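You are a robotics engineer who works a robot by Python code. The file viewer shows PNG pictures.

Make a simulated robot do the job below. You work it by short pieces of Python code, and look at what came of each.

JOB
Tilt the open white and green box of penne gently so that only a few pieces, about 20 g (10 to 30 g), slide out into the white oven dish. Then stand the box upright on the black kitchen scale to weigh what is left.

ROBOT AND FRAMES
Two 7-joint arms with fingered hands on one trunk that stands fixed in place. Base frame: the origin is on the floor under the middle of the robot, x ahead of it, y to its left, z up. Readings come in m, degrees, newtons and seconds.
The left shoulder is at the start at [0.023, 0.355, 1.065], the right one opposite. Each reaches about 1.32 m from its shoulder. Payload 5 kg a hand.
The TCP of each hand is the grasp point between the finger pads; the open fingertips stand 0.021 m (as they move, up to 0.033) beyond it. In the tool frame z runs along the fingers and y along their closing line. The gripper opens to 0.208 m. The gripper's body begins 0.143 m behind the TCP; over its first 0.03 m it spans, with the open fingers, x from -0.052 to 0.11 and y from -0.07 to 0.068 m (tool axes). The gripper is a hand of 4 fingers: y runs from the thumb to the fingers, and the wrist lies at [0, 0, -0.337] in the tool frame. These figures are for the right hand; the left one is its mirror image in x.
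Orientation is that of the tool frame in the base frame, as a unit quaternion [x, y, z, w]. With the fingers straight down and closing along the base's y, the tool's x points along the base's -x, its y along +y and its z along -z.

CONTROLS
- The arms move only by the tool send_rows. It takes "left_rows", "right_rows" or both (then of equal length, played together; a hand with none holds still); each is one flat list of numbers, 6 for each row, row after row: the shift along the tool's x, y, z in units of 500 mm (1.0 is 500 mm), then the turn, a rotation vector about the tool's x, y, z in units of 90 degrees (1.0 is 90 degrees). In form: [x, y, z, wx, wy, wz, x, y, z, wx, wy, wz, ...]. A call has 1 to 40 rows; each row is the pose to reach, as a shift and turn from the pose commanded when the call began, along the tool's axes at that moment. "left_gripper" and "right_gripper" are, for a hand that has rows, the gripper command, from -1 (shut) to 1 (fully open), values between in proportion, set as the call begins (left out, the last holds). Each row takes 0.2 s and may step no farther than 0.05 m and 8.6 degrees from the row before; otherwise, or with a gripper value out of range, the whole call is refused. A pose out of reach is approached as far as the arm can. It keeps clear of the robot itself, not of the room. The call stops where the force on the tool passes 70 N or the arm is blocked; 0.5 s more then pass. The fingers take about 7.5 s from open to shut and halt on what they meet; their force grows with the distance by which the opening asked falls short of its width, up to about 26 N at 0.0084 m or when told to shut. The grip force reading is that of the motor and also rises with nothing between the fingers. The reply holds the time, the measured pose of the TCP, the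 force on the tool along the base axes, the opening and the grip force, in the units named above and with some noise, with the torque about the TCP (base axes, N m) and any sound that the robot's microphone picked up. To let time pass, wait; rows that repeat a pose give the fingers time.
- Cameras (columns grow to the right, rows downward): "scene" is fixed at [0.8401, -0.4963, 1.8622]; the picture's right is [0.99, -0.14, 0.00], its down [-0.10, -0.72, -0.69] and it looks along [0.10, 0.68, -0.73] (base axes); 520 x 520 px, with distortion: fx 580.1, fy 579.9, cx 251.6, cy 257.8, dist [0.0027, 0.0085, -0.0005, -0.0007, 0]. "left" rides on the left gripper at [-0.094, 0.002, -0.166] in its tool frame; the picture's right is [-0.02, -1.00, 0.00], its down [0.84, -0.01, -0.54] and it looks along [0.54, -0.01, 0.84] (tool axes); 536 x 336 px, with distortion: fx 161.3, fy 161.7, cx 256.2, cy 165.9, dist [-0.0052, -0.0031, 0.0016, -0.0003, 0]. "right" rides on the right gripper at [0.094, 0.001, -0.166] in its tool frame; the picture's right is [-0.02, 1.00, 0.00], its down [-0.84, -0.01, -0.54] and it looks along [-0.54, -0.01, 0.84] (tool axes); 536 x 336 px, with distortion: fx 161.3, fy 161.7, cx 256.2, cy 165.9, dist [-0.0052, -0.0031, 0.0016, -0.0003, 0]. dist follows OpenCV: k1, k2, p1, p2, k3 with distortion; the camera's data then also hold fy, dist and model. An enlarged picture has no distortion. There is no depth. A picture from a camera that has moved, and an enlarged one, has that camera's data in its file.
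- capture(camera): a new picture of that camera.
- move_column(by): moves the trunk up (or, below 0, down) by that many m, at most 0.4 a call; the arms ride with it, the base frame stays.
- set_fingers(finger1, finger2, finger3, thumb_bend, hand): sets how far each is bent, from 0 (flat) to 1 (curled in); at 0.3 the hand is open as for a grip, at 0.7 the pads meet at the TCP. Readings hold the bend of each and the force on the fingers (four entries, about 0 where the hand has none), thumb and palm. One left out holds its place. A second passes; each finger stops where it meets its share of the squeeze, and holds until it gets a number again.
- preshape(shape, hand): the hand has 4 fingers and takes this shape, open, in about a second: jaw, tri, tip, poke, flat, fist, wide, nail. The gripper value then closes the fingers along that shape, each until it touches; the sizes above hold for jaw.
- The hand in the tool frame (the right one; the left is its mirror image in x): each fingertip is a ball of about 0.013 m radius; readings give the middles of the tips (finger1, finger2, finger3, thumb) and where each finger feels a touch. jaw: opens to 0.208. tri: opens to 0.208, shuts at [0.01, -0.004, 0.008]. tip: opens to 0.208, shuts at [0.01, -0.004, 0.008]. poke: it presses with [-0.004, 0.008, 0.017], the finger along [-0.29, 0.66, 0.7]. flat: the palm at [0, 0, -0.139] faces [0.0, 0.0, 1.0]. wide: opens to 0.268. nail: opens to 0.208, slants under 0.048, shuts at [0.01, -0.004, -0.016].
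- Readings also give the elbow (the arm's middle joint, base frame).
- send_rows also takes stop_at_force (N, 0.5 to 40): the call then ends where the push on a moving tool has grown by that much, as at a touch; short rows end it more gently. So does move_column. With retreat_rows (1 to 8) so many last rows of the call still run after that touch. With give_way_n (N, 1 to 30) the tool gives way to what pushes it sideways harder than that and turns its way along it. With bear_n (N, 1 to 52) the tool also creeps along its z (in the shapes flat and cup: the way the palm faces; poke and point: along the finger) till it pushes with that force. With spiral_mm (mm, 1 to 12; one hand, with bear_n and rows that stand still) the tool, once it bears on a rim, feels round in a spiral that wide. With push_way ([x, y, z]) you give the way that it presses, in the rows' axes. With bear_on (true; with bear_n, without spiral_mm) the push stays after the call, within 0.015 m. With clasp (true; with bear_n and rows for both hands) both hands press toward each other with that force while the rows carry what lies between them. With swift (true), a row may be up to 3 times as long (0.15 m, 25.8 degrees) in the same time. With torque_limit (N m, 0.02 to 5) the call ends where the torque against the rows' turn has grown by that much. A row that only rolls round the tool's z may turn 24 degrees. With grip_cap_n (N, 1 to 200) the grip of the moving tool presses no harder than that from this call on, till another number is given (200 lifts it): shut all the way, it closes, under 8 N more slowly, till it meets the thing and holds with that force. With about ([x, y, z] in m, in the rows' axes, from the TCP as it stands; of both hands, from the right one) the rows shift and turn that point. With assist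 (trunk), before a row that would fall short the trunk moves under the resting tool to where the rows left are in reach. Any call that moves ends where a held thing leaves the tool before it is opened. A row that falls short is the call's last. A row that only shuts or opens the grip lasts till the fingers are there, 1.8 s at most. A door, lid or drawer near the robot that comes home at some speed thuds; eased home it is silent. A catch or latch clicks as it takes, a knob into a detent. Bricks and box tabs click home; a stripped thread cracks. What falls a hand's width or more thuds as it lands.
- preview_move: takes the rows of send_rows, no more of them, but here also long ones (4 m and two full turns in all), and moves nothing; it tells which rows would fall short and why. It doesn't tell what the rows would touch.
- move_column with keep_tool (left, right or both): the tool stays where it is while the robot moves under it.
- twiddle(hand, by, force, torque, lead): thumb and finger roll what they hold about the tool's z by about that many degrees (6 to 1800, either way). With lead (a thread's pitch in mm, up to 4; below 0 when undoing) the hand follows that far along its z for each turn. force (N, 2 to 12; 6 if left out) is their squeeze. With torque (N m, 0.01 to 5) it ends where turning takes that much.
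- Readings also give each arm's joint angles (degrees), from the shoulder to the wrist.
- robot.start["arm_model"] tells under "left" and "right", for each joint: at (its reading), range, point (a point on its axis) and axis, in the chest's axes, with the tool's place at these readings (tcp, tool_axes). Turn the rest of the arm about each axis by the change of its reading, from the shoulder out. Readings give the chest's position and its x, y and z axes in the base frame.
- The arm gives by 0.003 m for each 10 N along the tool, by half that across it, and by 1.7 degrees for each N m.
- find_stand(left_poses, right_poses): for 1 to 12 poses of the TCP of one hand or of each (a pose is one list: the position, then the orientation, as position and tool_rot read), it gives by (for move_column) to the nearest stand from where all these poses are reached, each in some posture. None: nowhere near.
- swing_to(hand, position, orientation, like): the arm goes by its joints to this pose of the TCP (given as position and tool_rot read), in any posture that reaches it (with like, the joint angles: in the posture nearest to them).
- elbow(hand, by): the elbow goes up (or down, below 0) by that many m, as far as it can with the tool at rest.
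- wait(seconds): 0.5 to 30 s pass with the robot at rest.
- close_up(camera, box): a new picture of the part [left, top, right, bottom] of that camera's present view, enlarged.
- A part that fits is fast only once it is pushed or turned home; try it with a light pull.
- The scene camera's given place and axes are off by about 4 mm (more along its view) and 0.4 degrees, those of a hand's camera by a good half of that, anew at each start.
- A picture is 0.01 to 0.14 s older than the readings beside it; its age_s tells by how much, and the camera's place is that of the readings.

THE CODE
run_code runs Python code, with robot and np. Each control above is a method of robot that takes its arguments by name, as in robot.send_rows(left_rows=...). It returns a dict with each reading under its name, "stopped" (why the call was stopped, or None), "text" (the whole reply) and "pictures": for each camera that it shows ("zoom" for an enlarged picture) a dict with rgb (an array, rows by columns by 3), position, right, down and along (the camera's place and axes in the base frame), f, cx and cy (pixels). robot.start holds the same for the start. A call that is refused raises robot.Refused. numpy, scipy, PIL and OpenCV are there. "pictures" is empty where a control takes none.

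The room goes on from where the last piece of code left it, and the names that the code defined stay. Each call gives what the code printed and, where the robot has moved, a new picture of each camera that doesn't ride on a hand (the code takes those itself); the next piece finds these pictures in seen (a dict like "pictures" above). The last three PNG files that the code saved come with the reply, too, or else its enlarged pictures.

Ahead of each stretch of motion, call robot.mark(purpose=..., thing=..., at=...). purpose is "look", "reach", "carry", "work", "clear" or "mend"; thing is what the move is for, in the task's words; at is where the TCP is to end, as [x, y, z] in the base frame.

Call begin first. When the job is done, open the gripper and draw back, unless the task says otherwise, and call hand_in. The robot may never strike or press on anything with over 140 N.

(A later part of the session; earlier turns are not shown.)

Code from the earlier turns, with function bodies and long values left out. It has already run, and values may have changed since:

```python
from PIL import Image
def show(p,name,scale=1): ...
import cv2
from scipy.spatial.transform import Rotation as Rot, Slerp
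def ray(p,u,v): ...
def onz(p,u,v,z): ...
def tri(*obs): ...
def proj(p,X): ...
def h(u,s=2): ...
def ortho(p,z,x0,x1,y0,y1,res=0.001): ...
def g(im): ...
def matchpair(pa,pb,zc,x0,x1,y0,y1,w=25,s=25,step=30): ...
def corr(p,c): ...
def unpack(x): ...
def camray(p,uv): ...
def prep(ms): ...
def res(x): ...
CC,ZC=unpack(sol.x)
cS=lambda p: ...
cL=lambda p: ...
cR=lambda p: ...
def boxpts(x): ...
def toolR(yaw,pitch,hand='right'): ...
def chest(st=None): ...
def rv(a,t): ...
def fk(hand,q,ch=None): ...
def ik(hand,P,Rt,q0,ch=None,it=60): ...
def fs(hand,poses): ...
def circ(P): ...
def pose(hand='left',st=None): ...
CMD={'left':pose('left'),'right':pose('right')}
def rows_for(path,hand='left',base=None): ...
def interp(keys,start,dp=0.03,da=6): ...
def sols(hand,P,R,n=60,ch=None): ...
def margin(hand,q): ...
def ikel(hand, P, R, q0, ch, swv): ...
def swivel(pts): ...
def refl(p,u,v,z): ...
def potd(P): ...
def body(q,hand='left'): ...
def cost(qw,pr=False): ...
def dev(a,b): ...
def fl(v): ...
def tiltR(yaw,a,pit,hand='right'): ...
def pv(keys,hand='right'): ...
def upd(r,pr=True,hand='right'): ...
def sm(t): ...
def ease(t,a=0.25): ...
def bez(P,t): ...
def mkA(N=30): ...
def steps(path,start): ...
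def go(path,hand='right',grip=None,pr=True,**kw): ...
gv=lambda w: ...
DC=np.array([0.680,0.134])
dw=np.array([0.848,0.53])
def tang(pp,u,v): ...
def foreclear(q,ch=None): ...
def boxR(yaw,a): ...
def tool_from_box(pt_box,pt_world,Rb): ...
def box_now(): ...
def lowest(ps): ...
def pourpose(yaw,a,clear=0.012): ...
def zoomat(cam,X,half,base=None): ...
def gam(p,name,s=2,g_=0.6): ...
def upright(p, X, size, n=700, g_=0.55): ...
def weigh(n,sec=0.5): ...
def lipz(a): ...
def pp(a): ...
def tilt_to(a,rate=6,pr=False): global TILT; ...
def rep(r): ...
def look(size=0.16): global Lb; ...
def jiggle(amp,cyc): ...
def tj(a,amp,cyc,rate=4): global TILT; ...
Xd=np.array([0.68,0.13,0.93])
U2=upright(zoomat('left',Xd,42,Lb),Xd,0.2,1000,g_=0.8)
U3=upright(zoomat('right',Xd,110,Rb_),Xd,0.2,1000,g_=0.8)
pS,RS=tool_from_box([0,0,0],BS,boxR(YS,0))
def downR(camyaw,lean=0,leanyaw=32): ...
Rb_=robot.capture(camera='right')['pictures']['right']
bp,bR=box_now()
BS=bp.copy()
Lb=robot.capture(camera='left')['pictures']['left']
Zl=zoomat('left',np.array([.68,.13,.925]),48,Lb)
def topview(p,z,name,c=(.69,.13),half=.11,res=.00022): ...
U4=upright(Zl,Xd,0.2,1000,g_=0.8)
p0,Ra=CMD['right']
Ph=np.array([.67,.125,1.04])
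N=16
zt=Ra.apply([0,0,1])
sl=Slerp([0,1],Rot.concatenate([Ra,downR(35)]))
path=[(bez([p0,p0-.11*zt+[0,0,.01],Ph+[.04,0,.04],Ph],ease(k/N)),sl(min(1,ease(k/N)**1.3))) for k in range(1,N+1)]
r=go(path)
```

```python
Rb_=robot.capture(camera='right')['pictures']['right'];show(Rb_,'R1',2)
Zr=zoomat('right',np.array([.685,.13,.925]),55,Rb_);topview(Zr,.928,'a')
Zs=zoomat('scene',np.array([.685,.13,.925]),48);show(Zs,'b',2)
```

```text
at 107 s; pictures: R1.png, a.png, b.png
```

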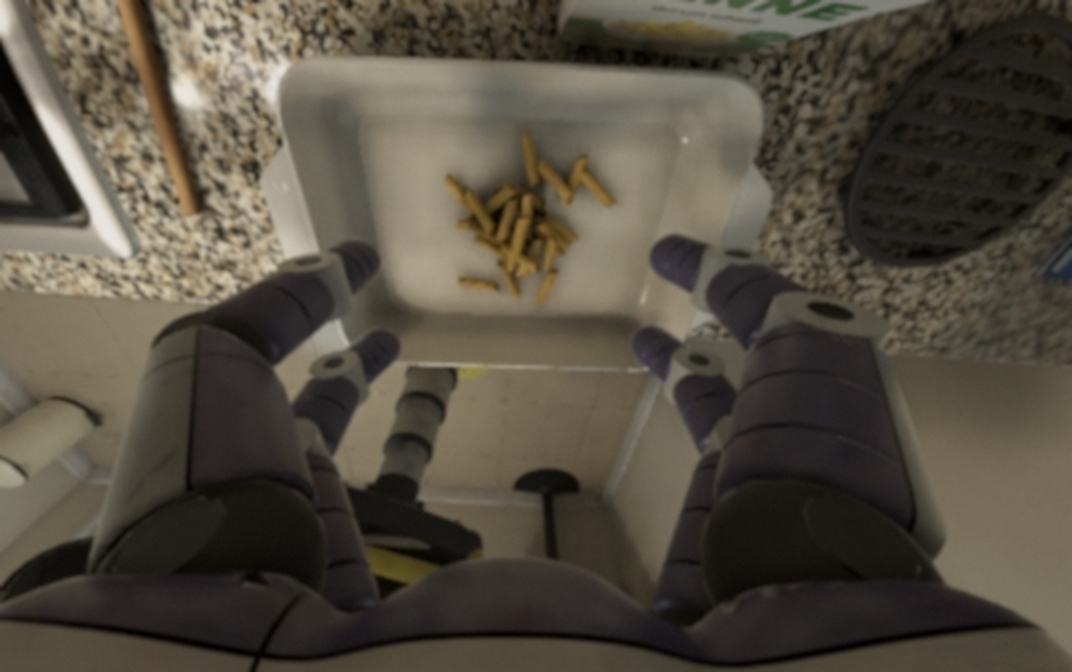

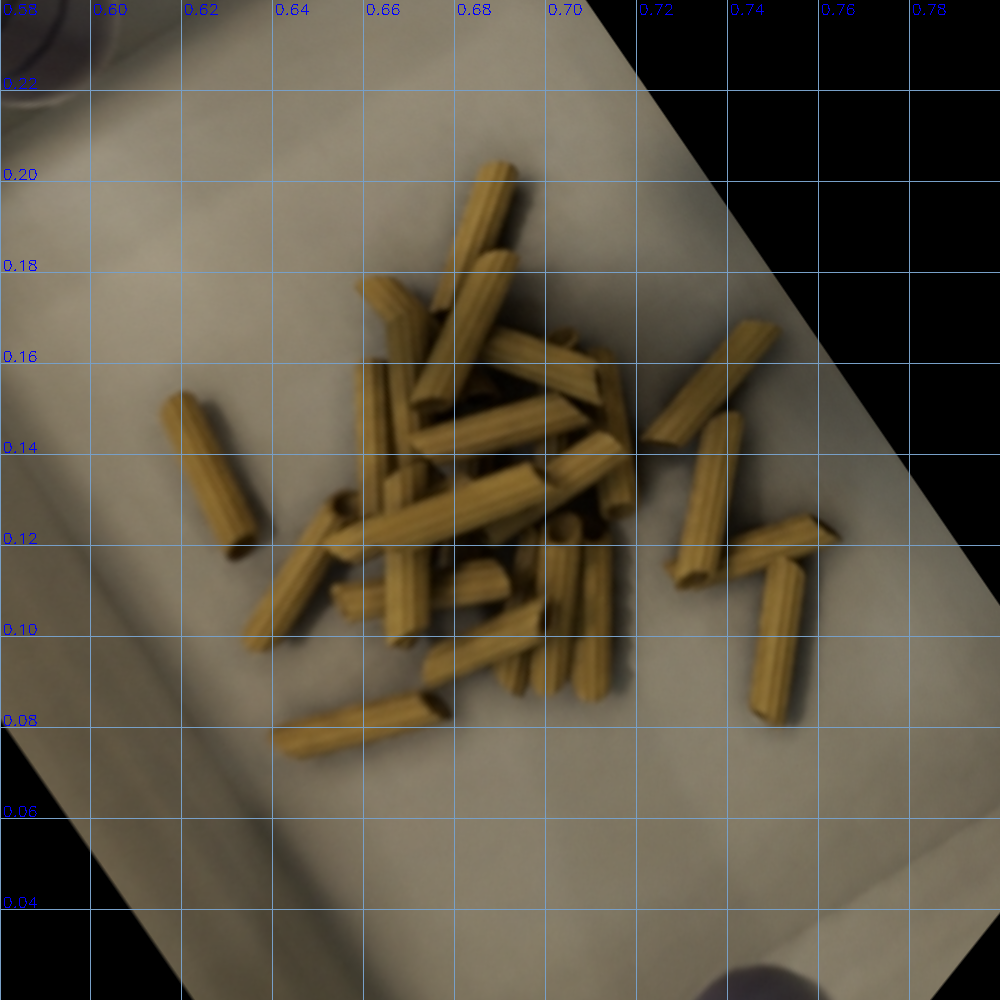

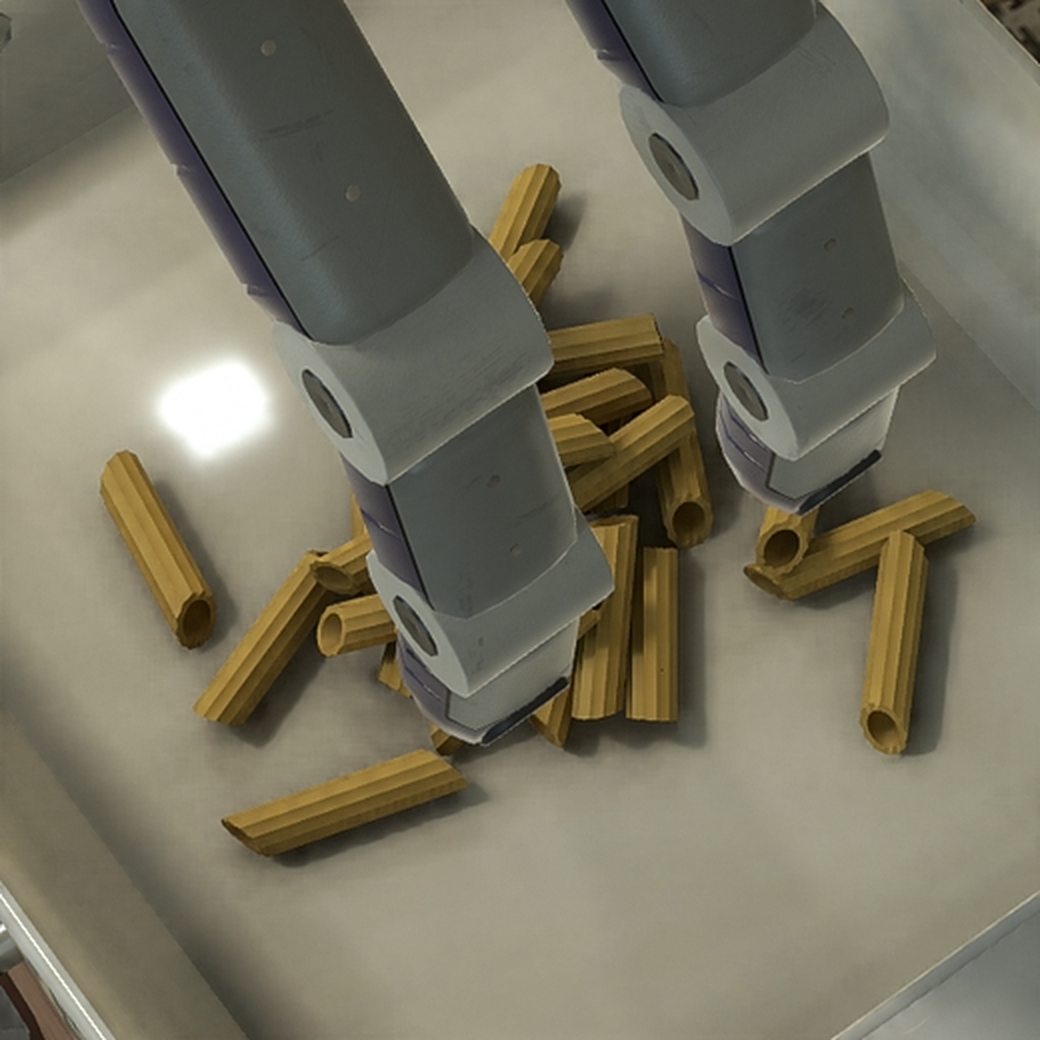

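```python
robot.mark(purpose='mend',thing='surplus penne',at=[.685,.13,.925])
r=upd(robot.preshape(shape='nail',hand='right'))
CMD['right']=(pose('right')[0],CMD['right'][1])
p0,Ra=CMD['right']
r=go([(p0+np.array([.003,0,-.03])*ease(k/24),Ra) for k in range(1,25)],grip=gv(0.044),grip_cap_n=200)
Rb_=robot.capture(camera='right')['pictures']['right'];show(Rb_,'R1',2)
X=pose('right')[0]+[0,0,.03];show(upright(zoomat('left',X,100),X,0.35,900,.8),'a')
show(zoomat('scene',X,80),'b',2)
```

```text
stopped: None | time: 107.5 | right_position: [0.6719, 0.1268, 1.0423] | right_tool_rot: [0.953, 0.303, 0.0, 0.001] | right_ft_force: [0.8, 0.4, 0.1] | right_moment: [-0.03, 0.0, -0.04] | right_finger_gap: 0.202 | right_finger_force: 0.0 | right_shape: nail | right_bend: [0.3, 0.3, 0.3, 0.32] | right_finger forces: [0.0, 0.0, 0.0, 0.1, 0.0, 0.0] | right_fingertips: [[0.0296, 0.1172, 0.0079], [-0.0289, 0.1167, 0.008], [-0.0289, -0.1164, 0.0078], [0.0303, -0.1159, 0.0086]] | right_joint angles: [110.4, -3.2, -80.0, 65.2, 104.5, -105.9, 126.8] | right_elbow: [0.5005, -0.2889, 1.2396] | trunk travel left (down, up): [-0.444, 0.177] | chest position: [0.0044, -0.0004, 1.066] | chest axes: [[0.9999, 0.0, -0.0137], [0.0, 1.0, 0.0], [0.0137, 0.0, 0.9999]]
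stopped: None | time: 115.4 | right_position: [0.674, 0.1252, 1.011] | right_tool_rot: [0.953, 0.303, 0.0, 0.001] | right_ft_force: [-1.2, -0.6, -0.7] | right_moment: [0.02, -0.05, 0.03] | right_finger_gap: 0.0426 | right_finger_force: 0.1 | right_shape: nail | right_bend: [0.67, 0.66, 0.67, 0.52] | right_finger forces: [0.1, 0.0, 0.0, 0.0, 0.0, 0.1] | right_fingertips: [[0.0287, 0.0344, -0.0162], [-0.0291, 0.0355, -0.016], [-0.0292, -0.0343, -0.0156], [0.0285, -0.0353, -0.0164]] | right_joint angles: [110.5, -2.2, -84.3, 67.4, 106.6, -101.9, 126.9] | right_elbow: [0.503, -0.2987, 1.2434] | right joints allow a turn about the tool's z of: [60.0, -300.0] | trunk travel left (down, up): [-0.444, 0.177] | chest position: [0.0044, -0.0004, 1.0659] | chest axes: [[0.9999, 0.0, -0.0137], [0.0, 1.0, 0.0], [0.0137, 0.0, 0.9999]]
err [-0.0009 -0.0016 -0.0013] [-0.1093 -0.0345  0.2754]
at 115 s; pictures: scene, R1.png, a.png, b.png
```

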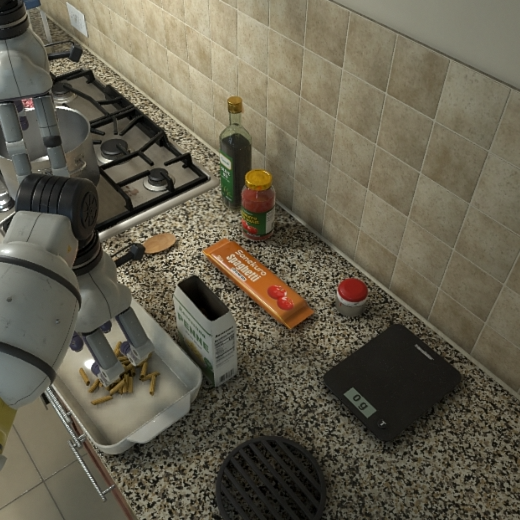

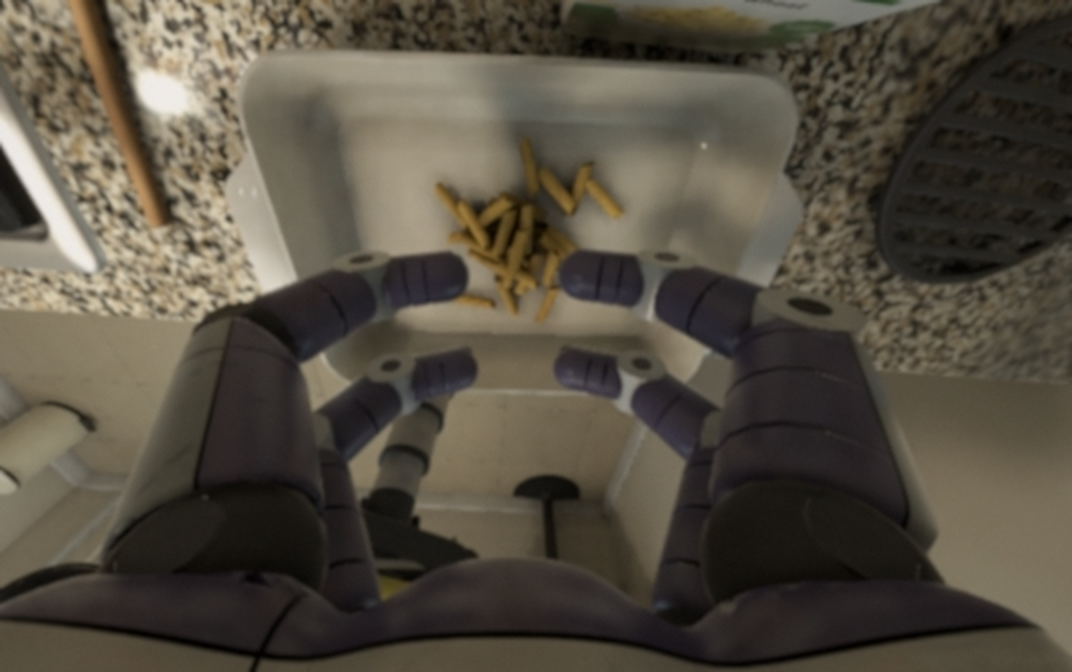

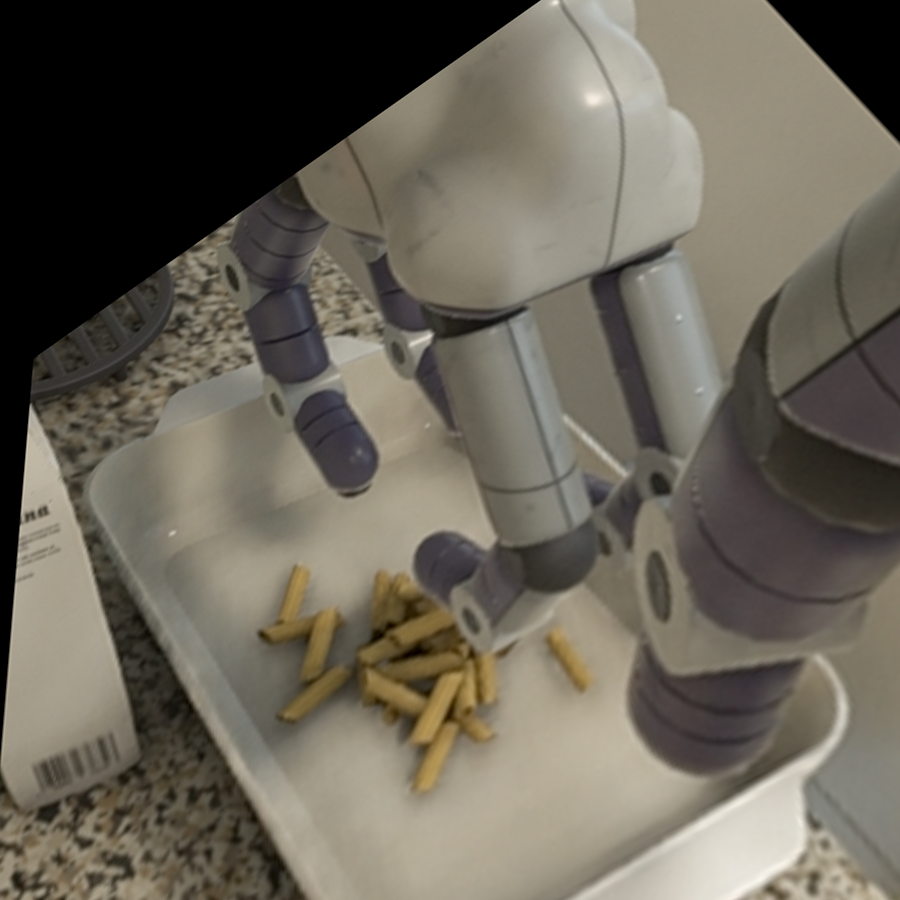

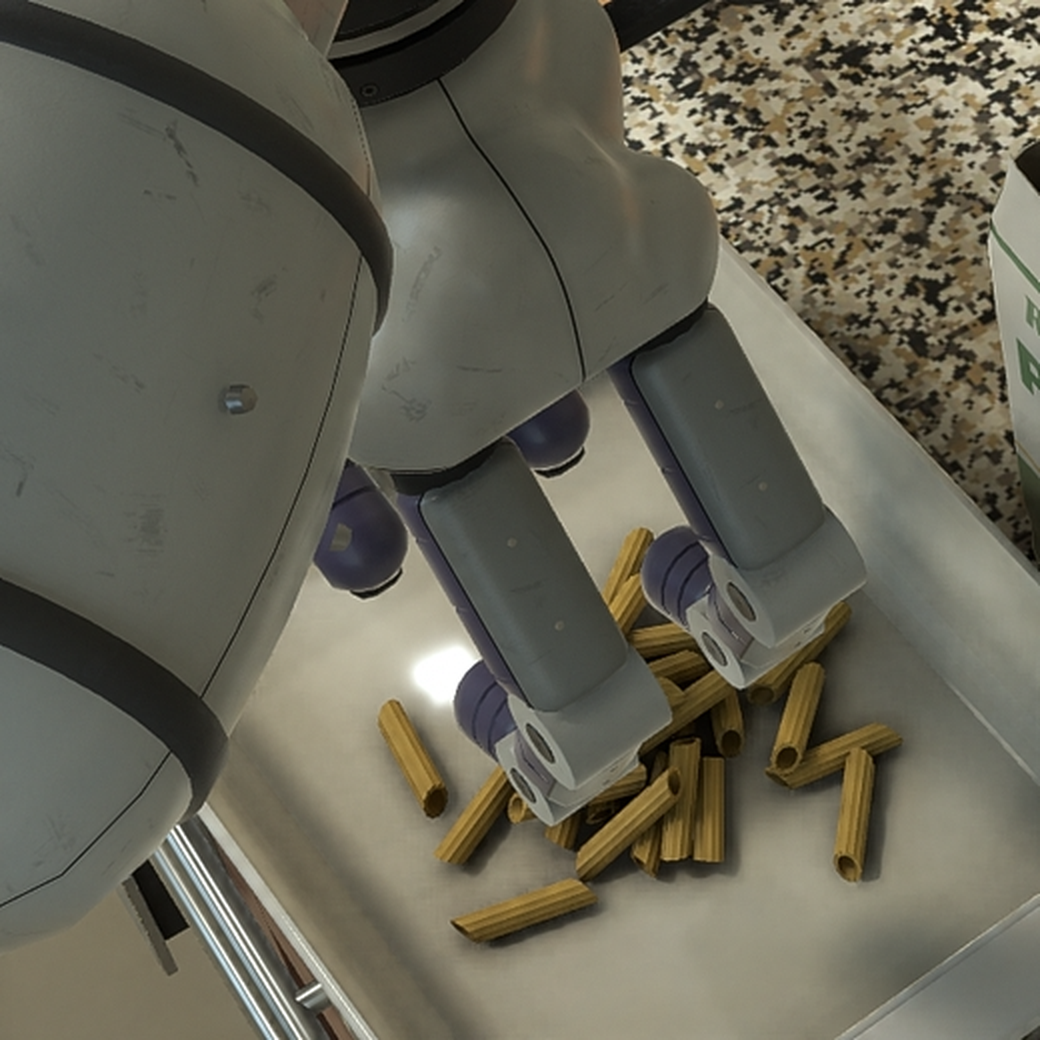

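```python
def px(u,v,c=(.69,.13),half=.11,res=.00022): return np.array([c[0]-half+u*res,c[1]+half-v*res])
raw={'A':(178,400,243,550,0,0),'B':(252,642,350,497,0,0),'C':(278,745,445,707,0,0),'D':(655,440,770,325,0,0),'E':(727,415,692,585,0,8),'F':(668,575,835,530,0,0),'G':(787,562,768,720,0,0),
'H1':(597,540,591,698,0,0),'H2':(565,518,548,695,4,0),'H3':(530,530,512,692,0,0),'I':(425,672,545,617,0,18),'J':(335,603,508,580,9,9),'K':(406,468,405,643,17,17),'L':(332,545,545,480,27,18),'M':(485,530,622,445,5,12),'N':(415,445,585,408,12,9),'O':(603,350,618,515,0,0),'P':(470,335,600,385,0,18),'Q':(500,255,428,403,8,14),'R':(502,168,440,310,0,0),'S':(405,315,410,470,9,0),'T':(370,360,375,520,0,0),'U':(368,283,485,390,0,0),'V':(565,335,555,500,0,0),'W':(325,545,480,490,9,9),'X':(400,470,400,630,0,0)}
def mkseg(raw,cam,z0=.928):
    S={}
    for k,(a,b,c,d,h1,h2) in raw.items():
        E=[]
        for (u,v,hh) in((a,b,h1),(c,d,h2)):
            P=px(u,v);P=P+(cam[:2]-P)*(hh/1000)/(cam[2]-z0);E.append([*P,0.004+hh/1000])
        S[k]=np.linspace(E[0],E[1],11)
    return S
SEG=mkseg(raw,Zr['position'])
def evalpick(SEG,x,y,yaw,op):
    P=np.array(list(SEG.values()));ex=np.array([np.cos(np.radians(yaw)),np.sin(np.radians(yaw))]);ey=np.array([ex[1],-ex[0]])
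    a=(P[...,:2]-[x,y])@ex;b=(P[...,:2]-[x,y])@ey;hh=P[...,2]
    lift=0
    for s_ in(0,.008,.016,.024,.032):
        d2=(np.abs(a)-.029)**2+(np.abs(b)-(op/2+.013+s_*.85))**2
        l=np.where(d2<.017**2,hh+np.sqrt(np.maximum(0,.017**2-d2))-(.014+s_*.52),0);lift=max(lift,l.max())
    ang=np.degrees(np.arctan2(np.abs(b[:,-1]-b[:,0]),np.abs(a[:,-1]-a[:,0])))
    got=[]
    for sg in(1,-1):
        m=((np.abs(a[:,1:-1]-sg*.029)<.003)&(np.abs(b[:,1:-1])<op/2)&(hh[:,1:-1]<.02)).any(1)&(ang<40)
        got.append([k for k,mm in zip(SEG,m) if mm])
    return lift,got
def search(SEG,yaws=range(10,60,6),top=12):
    out=[]
    for yaw in yaws:
        for op in(.02,.03,.038,.045):
            for x in np.arange(.63,.74,.003):
                for y in np.arange(.06,.21,.003):
                    dy=np.radians(abs(yaw-32))
                    if abs((np.array([x,y])-DC)@dw)+.09*np.sin(dy)+.045*np.cos(dy)>.092: continue
                    l,g_=evalpick(SEG,x,y,yaw,op);out.append((min(3,len(g_[0]))+min(3,len(g_[1]))-l*400,round(l,4),round(x,3),round(y,3),yaw,op,g_))
    out.sort(key=lambda t:-t[0])
    for o in out[:top]: print([float(np.round(v,4)) for v in o[:-1]],o[-1])
    return out
o=search(SEG,top=20)
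```

```text
[0.8783, 0.0128, 0.687, 0.129, 22.0, 0.045] [['M', 'N', 'P'], ['B', 'J', 'W']]
[0.7509, 0.0106, 0.669, 0.12, 52.0, 0.045] [['M', 'S', 'V'], ['B', 'C']]
[0.6383, 0.0134, 0.684, 0.129, 22.0, 0.045] [['M', 'N', 'P'], ['B', 'J', 'W']]
[0.6175, 0.0135, 0.684, 0.132, 16.0, 0.045] [['M', 'N', 'P'], ['B', 'J', 'W']]
[0.5626, 0.0086, 0.702, 0.132, 34.0, 0.045] [['D'], ['I', 'J', 'W']]
[0.4915, 0.0138, 0.684, 0.132, 22.0, 0.045] [['M', 'N', 'P'], ['B', 'J', 'W']]
[0.4739, 0.0138, 0.681, 0.138, 46.0, 0.045] [['M', 'N', 'Q'], ['B', 'J', 'W']]
[0.3462, 0.0116, 0.702, 0.135, 40.0, 0.045] [['D', 'E'], ['I', 'J', 'W']]
[0.3064, 0.0067, 0.651, 0.099, 34.0, 0.045] [['I', 'J', 'W'], []]
[0.2462, 0.0144, 0.684, 0.135, 58.0, 0.045] [['O', 'Q', 'V'], ['B', 'I', 'X']]
[0.1815, 0.0145, 0.678, 0.132, 52.0, 0.045] [['M', 'Q', 'V'], ['B', 'I', 'X']]
[0.1043, 0.0097, 0.669, 0.123, 52.0, 0.045] [['M', 'S', 'V'], ['B']]
[0.0815, 0.0148, 0.684, 0.129, 16.0, 0.045] [['M', 'N', 'P'], ['B', 'J', 'W']]
[0.0635, 0.0148, 0.684, 0.132, 52.0, 0.045] [['M', 'Q', 'V'], ['B', 'I', 'X']]
[0.0086, 0.015, 0.681, 0.132, 52.0, 0.045] [['M', 'Q', 'V'], ['B', 'I', 'X']]
[0.006, 0.0125, 0.681, 0.135, 46.0, 0.045] [['M', 'N', 'Q'], ['B', 'J']]
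[0.0, 0.0, 0.63, 0.207, 28.0, 0.02] [[], []]
[0.0, 0.0, 0.633, 0.207, 28.0, 0.02] [[], []]
[0.0, 0.0, 0.63, 0.204, 34.0, 0.02] [[], []]
[0.0, 0.0, 0.63, 0.207, 34.0, 0.02] [[], []]
at 115 s; pictures: none, as the robot has not moved
```

```python
def sync(): CMD['right']=(pose('right')[0],CMD['right'][1]);return CMD['right']
def line(p1,R1_,N,ctrl=()):
    p0,Ra=sync();sl=Slerp([0,1],Rot.concatenate([Ra,R1_]))
    return [(bez([p0,*ctrl,p1],ease(k/N)),sl(min(1,ease(k/N)))) for k in range(1,N+1)]
def brief(r):
    print('t',r['time'],'stop',r['stopped'],'p',r['right_position'],'F',r.get('right_mean force',r['right_ft_force']),'gap',r['right_finger_gap'],'ff',r['right_finger forces'],'tips',r['right_fingertips'],'touch',r.get('right_touch'),'q',r['right_joint angles'],[l for l in r['text'].split('\n') if not l.startswith(('left_','right_','chest','trunk','time','right joints','left joints'))])
def handpics():
    global Rb_,Zr,Zs,Ul
    Rb_=robot.capture(camera='right')['pictures']['right']
    Zr=cR(robot.close_up(camera='right',box=[145,75,371,215])['pictures']['zoom']);gam(Zr,'R1',2,.8)
    X=pose('right')[0]+[0,0,.01];Ul=upright(zoomat('left',X,60),X,0.22,800,.8)
    Zs=zoomat('scene',X,55)
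    Image.fromarray(np.hstack([Ul['rgb'],cv2.resize(Zs['rgb'],(800,800),interpolation=cv2.INTER_CUBIC)])).save('a.png')
robot.mark(purpose='mend',thing='surplus penne',at=[.684,.128,.922])
r=go(line(np.array([.684,.128,.95]),downR(27),7),pr=False);brief(r)
sync();r=go([CMD['right']]*14,pr=False,bear_n=3);brief(r);sync()
handpics()
```

```text
t 117.2 stop None p [0.6835, 0.1286, 0.9483] F [1.1, 0.3, -0.2] gap 0.0426 ff [0.0, 0.0, 0.0, 0.1, 0.1, 0.0] tips [[0.0287, 0.0344, -0.0162], [-0.0291, 0.0355, -0.016], [-0.0292, -0.0343, -0.0156], [0.0285, -0.0353, -0.0164]] touch None q [106.8, -1.7, -86.4, 69.4, 104.1, -98.6, 135.6] []
t 120.4 stop None p [0.6832, 0.1294, 0.935] F [-0.03, 0.05, -0.01] gap 0.0426 ff [0.0, 0.1, 0.0, 0.1, 0.0, 0.0] tips [[0.0287, 0.0344, -0.0162], [-0.0291, 0.0355, -0.016], [-0.0292, -0.0343, -0.0156], [0.0285, -0.0353, -0.0164]] touch None q [105.8, -1.5, -86.7, 70.3, 103.4, -97.8, 135.9] []
at 120 s; pictures: scene, R1.png, a.png
```

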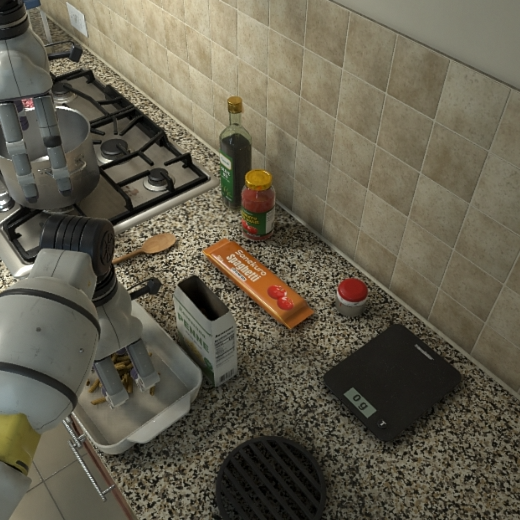

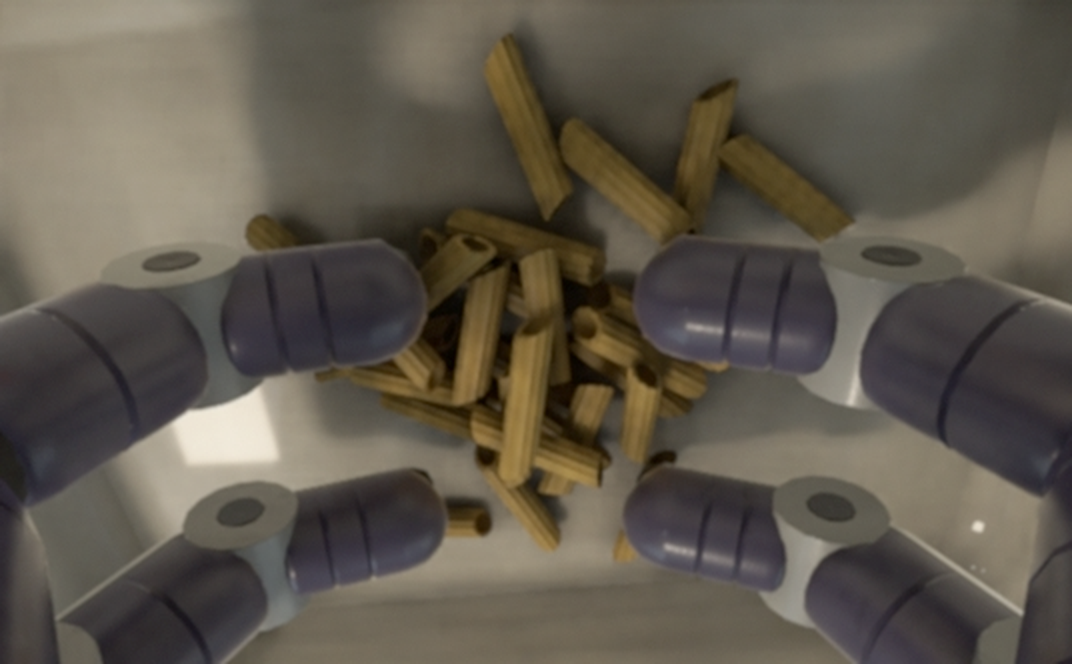

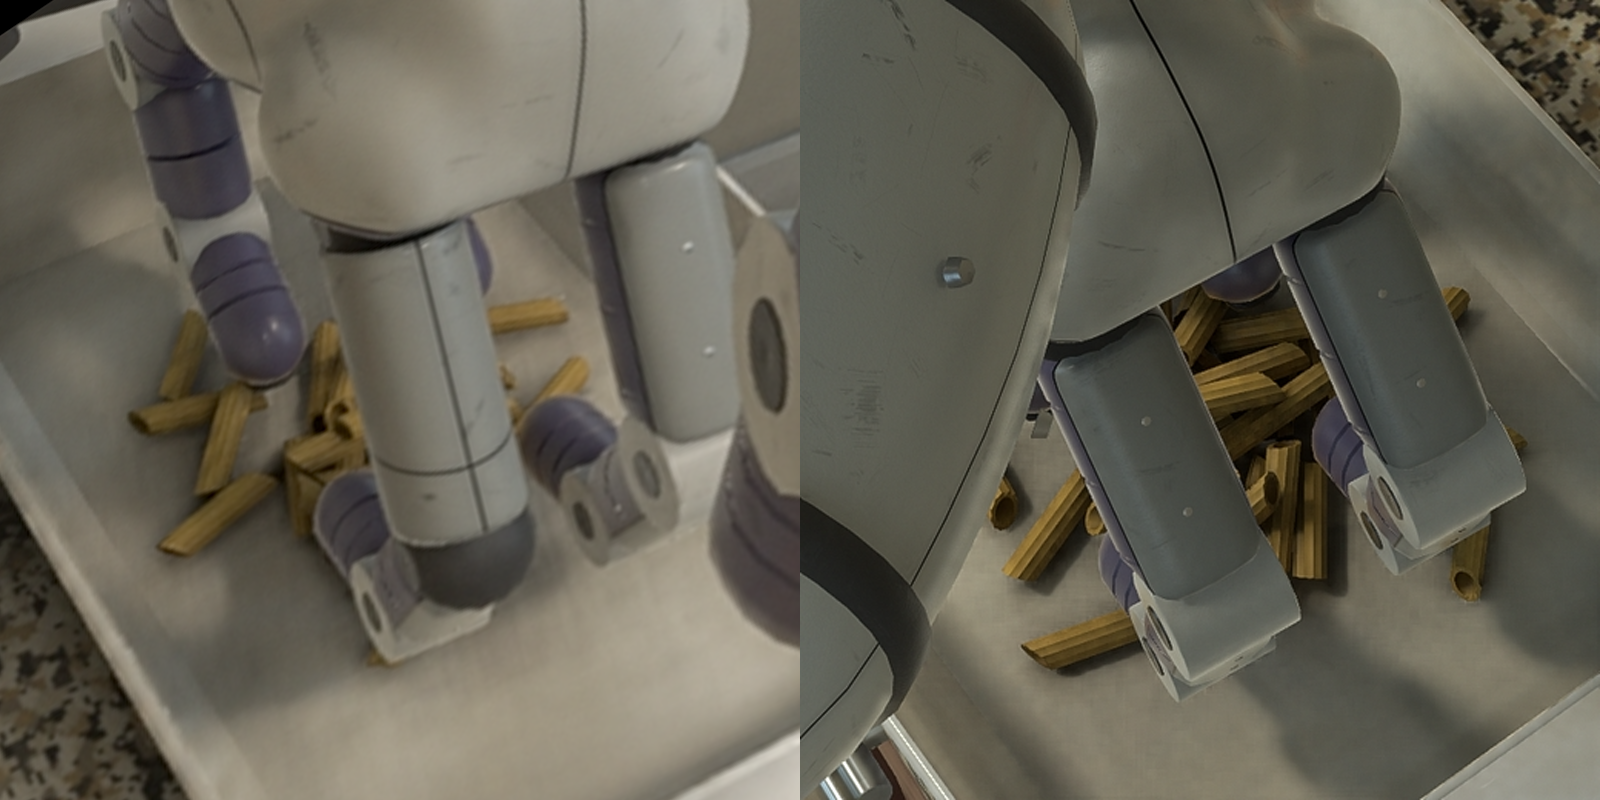

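```python
def down(z,F=4,step=.002):
    p0,Ra=sync();n=int(np.ceil((p0[2]-z)/step))
    r=go([(p0+[0,0,(z-p0[2])*k/n],Ra) for k in range(1,n+1)],pr=False,stop_at_force=F);CMD['right']=(pose('right')[0],Ra);brief(r);return r
down(.915,5);handpics()
```

```text
t 123.2 stop stopped in row 11 (right hand): the force on the tool changed by as much as was asked; the commanded pose now lies on the row's line, as far along as the tool got p [0.6832, 0.1283, 0.9181] F [0.6, -0.5, 1.3] gap 0.044 ff [0.0, 0.0, 0.0, 0.1, 0.0, 0.0] tips [[0.0285, 0.0354, -0.0163], [-0.0291, 0.0355, -0.016], [-0.0292, -0.0343, -0.0156], [0.0285, -0.0353, -0.0164]] touch None q [104.7, -1.2, -87.0, 71.0, 102.5, -97.0, 136.2] ["stopped in row 11 (right hand): the force on the tool changed by as much as was asked; the commanded pose now lies on the row's line, as far along as the tool got"]
at 126 s; pictures: scene, R1.png, a.png
```

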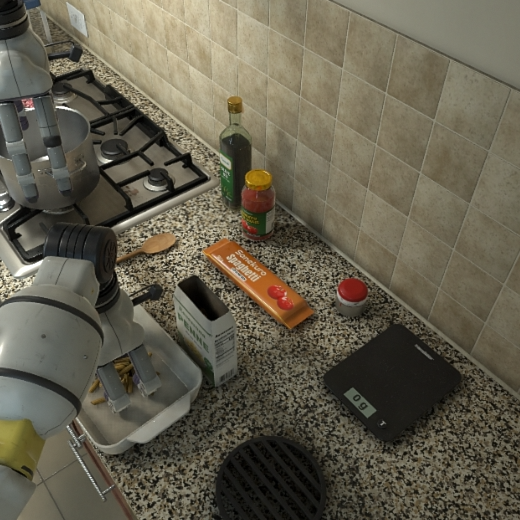

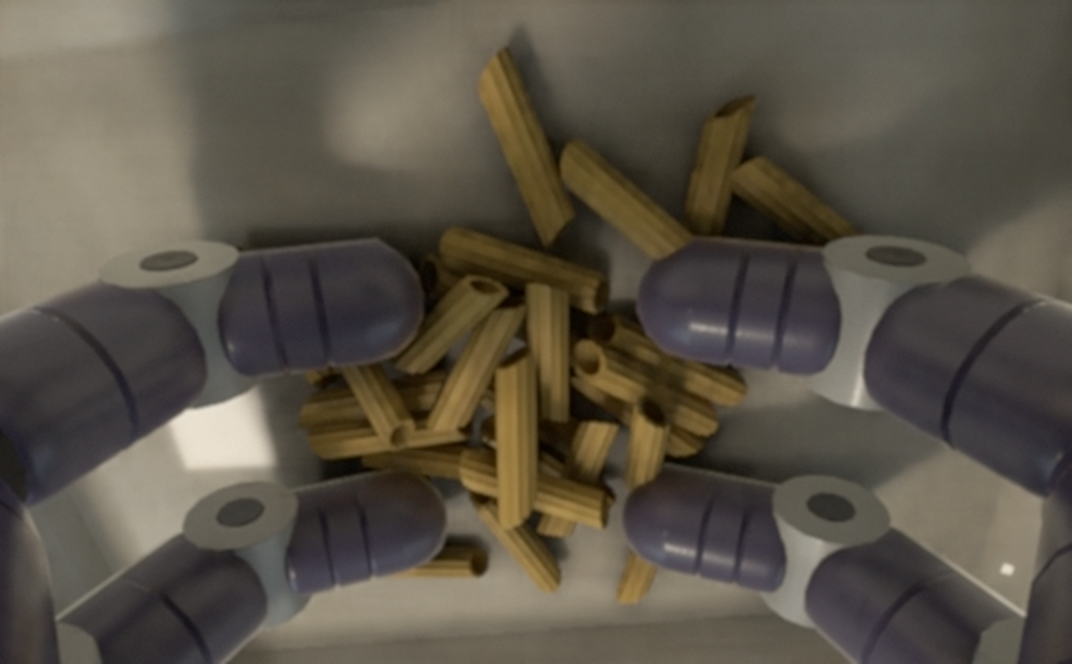

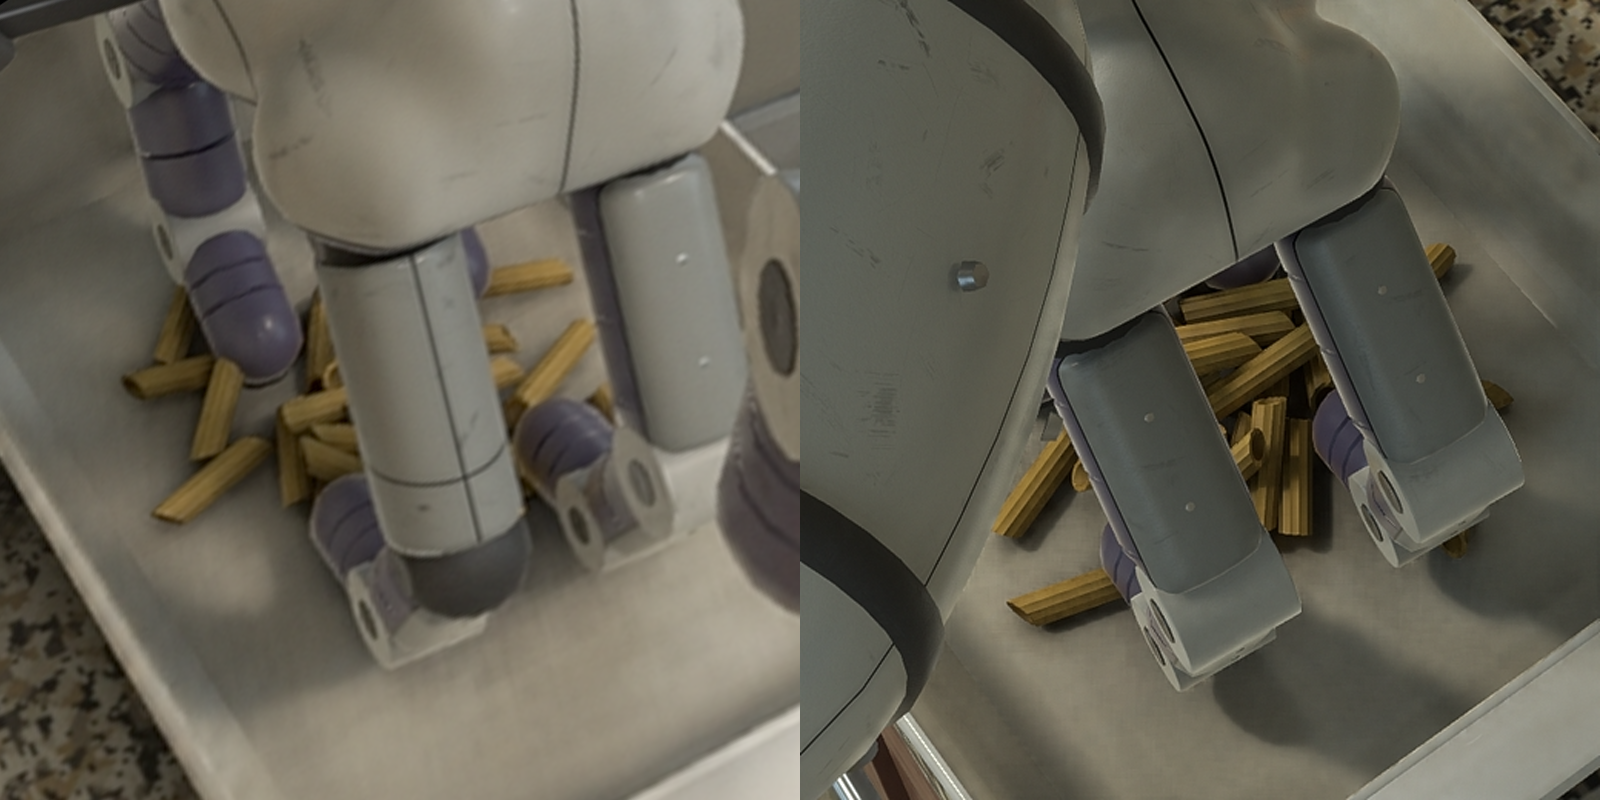

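```python
sync();r=go([CMD['right']]*2,pr=False,grip=-1,grip_cap_n=4);brief(r)
handpics();Image.open('R1.png').save('b.png')
p0,Ra=sync();r=go([(p0+[0,0,z],Ra) for z in (.002,.006,.012,.02,.028,.036,.044,.05)],pr=False);brief(r)
handpics()
```

```text
t 131.5 stop None p [0.6833, 0.1282, 0.9177] F [0.17, -0.03, 0.81] gap 0.0 ff [0.0, 0.1, 0.0, 0.0, 0.0, 0.1] tips [[0.0293, 0.0084, -0.0165], [-0.0303, 0.0086, -0.016], [-0.0291, -0.0126, -0.0163], [0.0288, -0.0115, -0.0159]] touch None q [104.7, -1.3, -87.1, 71.0, 102.5, -97.0, 136.2] []
t 133.7 stop None p [0.6833, 0.1294, 0.9678] F [-0.3, -0.7, 1.2] gap 0.0 ff [0.0, 0.1, 0.0, 0.0, 0.1, 0.0] tips [[0.029, 0.0106, -0.0168], [-0.0303, 0.0086, -0.016], [-0.0289, -0.0137, -0.0161], [0.0288, -0.0131, -0.0157]] touch None q [107.2, -2.1, -84.7, 68.3, 103.8, -100.3, 135.2] []
at 134 s; pictures: scene, b.png, R1.png, a.png
```

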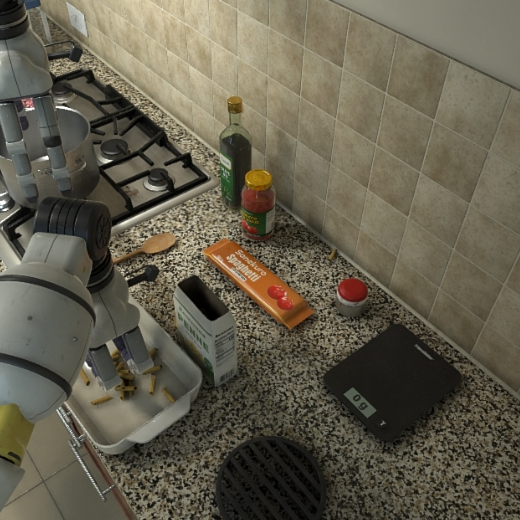

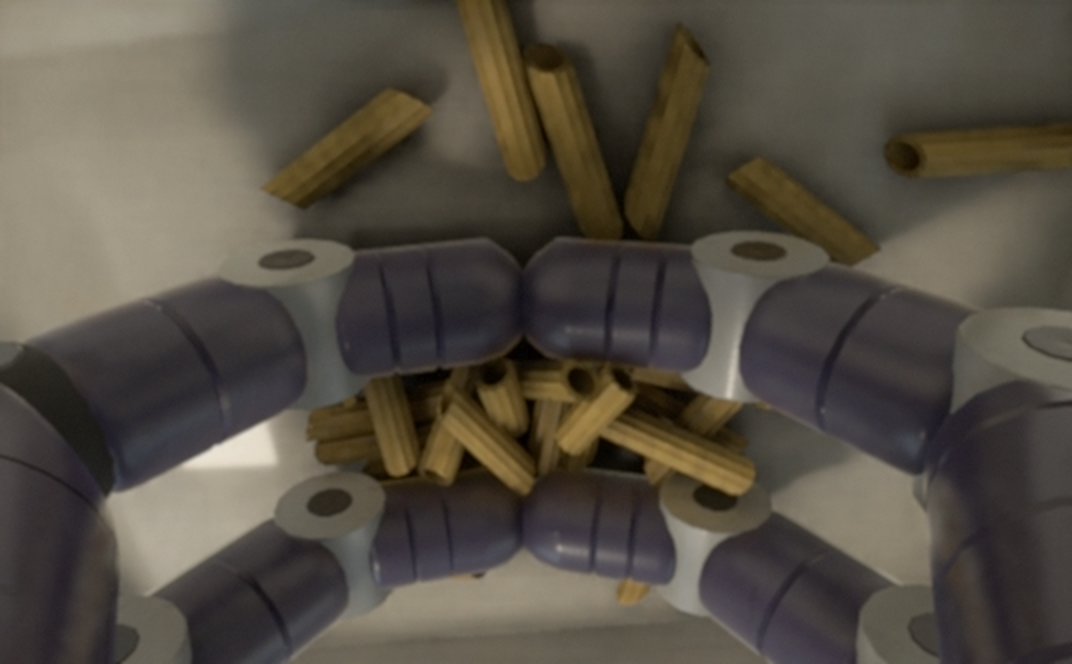

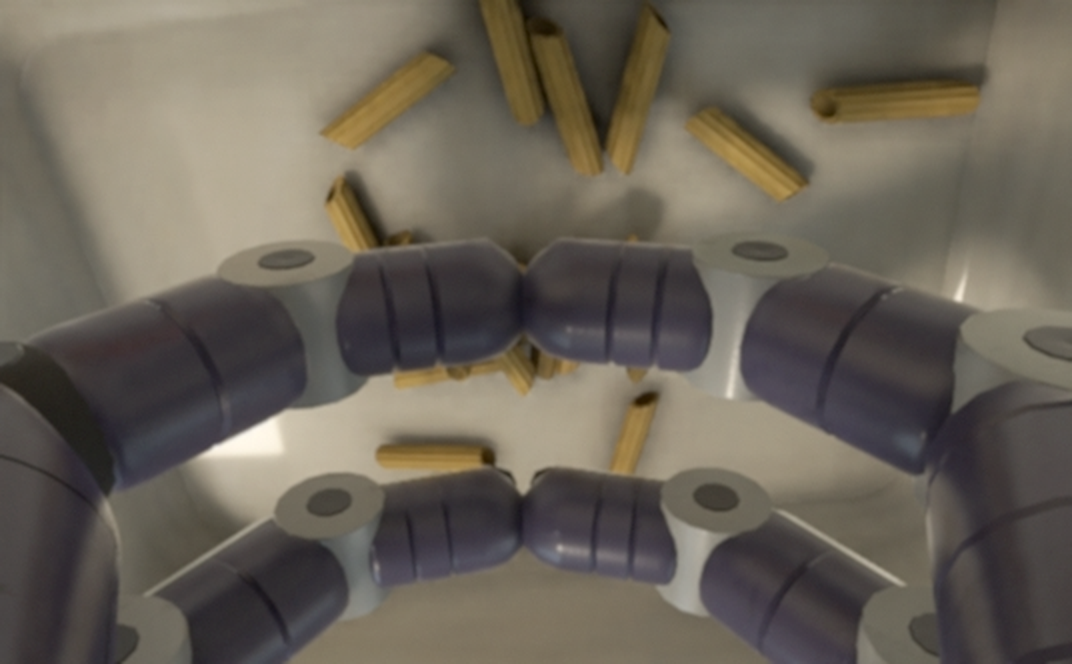

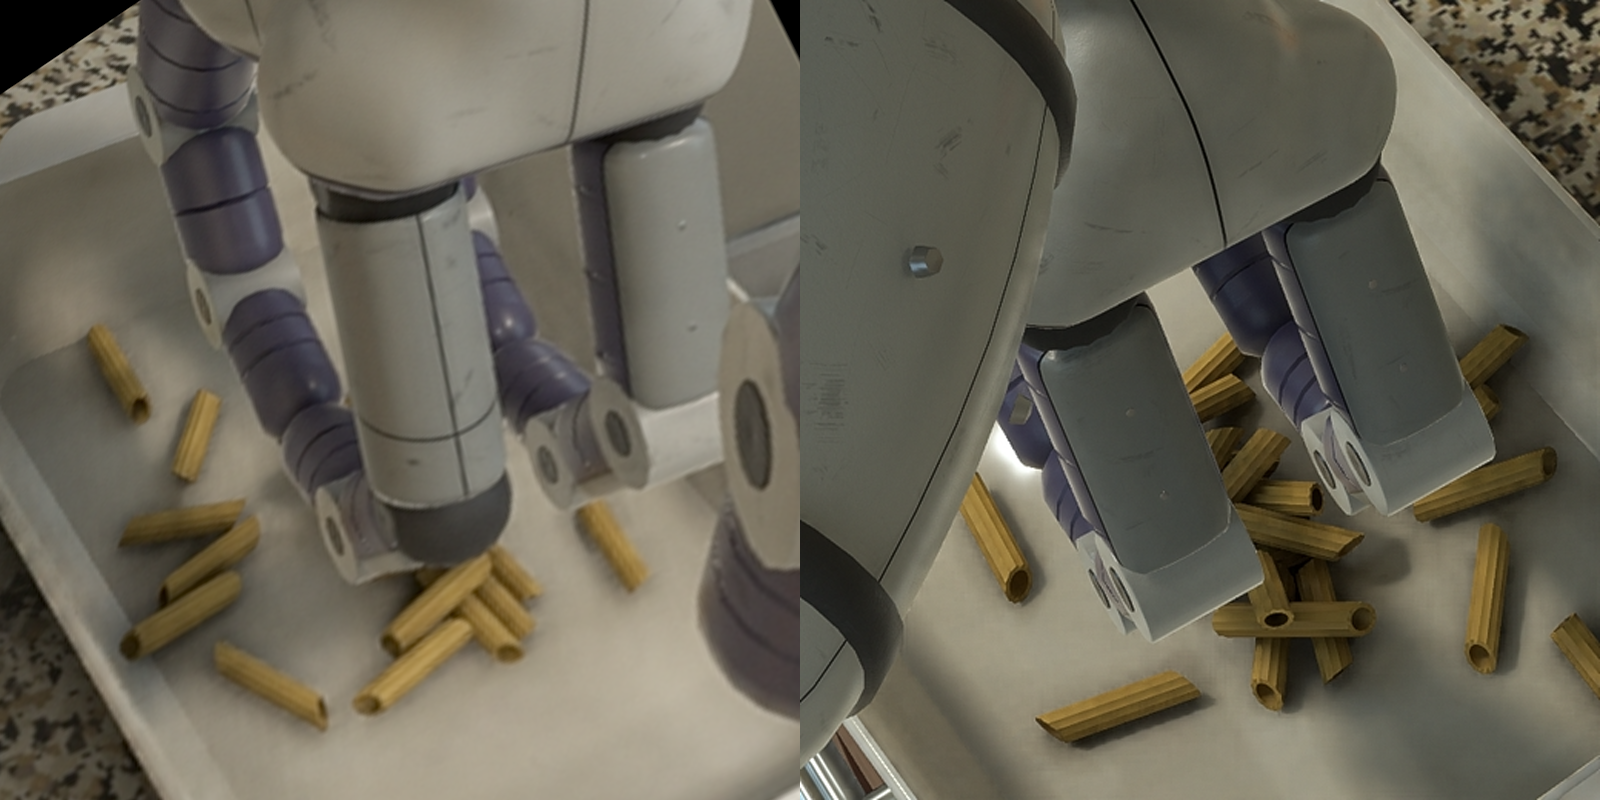

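```python
S2=robot.capture(camera='scene')['pictures']['scene']
T={}
def mosaic(cam='scene',n=4):
    s_=520//n;rows=[]
    for j in range(n):
        row=[]
        for i in range(n):
            z=robot.close_up(camera=cam,box=[i*s_,j*s_,(i+1)*s_,(j+1)*s_])['pictures']['zoom'];T[i,j]=cS(z);row.append(z['rgb'])
        rows.append(np.hstack(row))
    return np.vstack(rows)
MO=mosaic()
Image.fromarray(MO[200:1300,0:1500]).save('a.png');Image.fromarray(MO[900:2080,500:2080]).save('b.png')
Lb=robot.capture(camera='left')['pictures']['left'];Rb_=robot.capture(camera='right')['pictures']['right']
Image.fromarray(cv2.resize(np.vstack([Lb['rgb'],Rb_['rgb']]),None,fx=2,fy=2,interpolation=cv2.INTER_CUBIC)).save('c.png')
print(r['text'])
```

```text
time: 133.7
left_position: [0.581, 0.4671, 1.2058]
left_tool_rot: [-0.093, 0.996, -0.001, 0.0]
left_ft_force: [0.3, -0.1, 0.3]
left_moment: [-0.01, 0.02, 0.0]
left_finger_gap: 0.2081
left_finger_force: 0.1
left_shape: jaw
left_bend: [0.3, 0.3, 0.3, 0.3]
left_finger forces: [0.0, 0.1, 0.0, 0.1, 0.0, 0.0]
left_fingertips: [[-0.0292, 0.1176, 0.0085], [0.0287, 0.1174, 0.0079], [0.0283, -0.1173, 0.0073], [-0.0296, -0.1168, 0.0076]]
left_joint angles: [-12.6, 143.2, 31.5, 90.5, -38.4, 95.8, -54.1]
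left_elbow: [0.1515, 0.6451, 1.4652]
right_position: [0.6833, 0.1294, 0.9678]
right_tool_rot: [0.972, 0.236, -0.001, -0.001]
right_ft_force: [-0.3, -0.7, 1.2]
right_moment: [0.0, 0.02, -0.01]
right_finger_gap: 0.0
right_finger_force: 3.1
right_shape: nail
right_bend: [0.75, 0.75, 0.74, 0.62]
right_finger forces: [0.0, 0.1, 0.0, 0.0, 0.1, 0.0]
right_fingertips: [[0.029, 0.0106, -0.0168], [-0.0303, 0.0086, -0.016], [-0.0289, -0.0137, -0.0161], [0.0288, -0.0131, -0.0157]]
right_joint angles: [107.2, -2.1, -84.7, 68.3, 103.8, -100.3, 135.2]
right_elbow: [0.5161, -0.3013, 1.2133]
right joints allow a turn about the tool's z of: [40.0, -300.0]
trunk travel left (down, up): [-0.443, 0.178]
chest position: [0.0043, -0.0004, 1.0659]
chest axes: [[0.9999, 0.0, -0.0136], [0.0, 1.0, 0.0], [0.0136, 0.0, 0.9999]]
at 134 s; pictures: a.png, b.png, c.png
```

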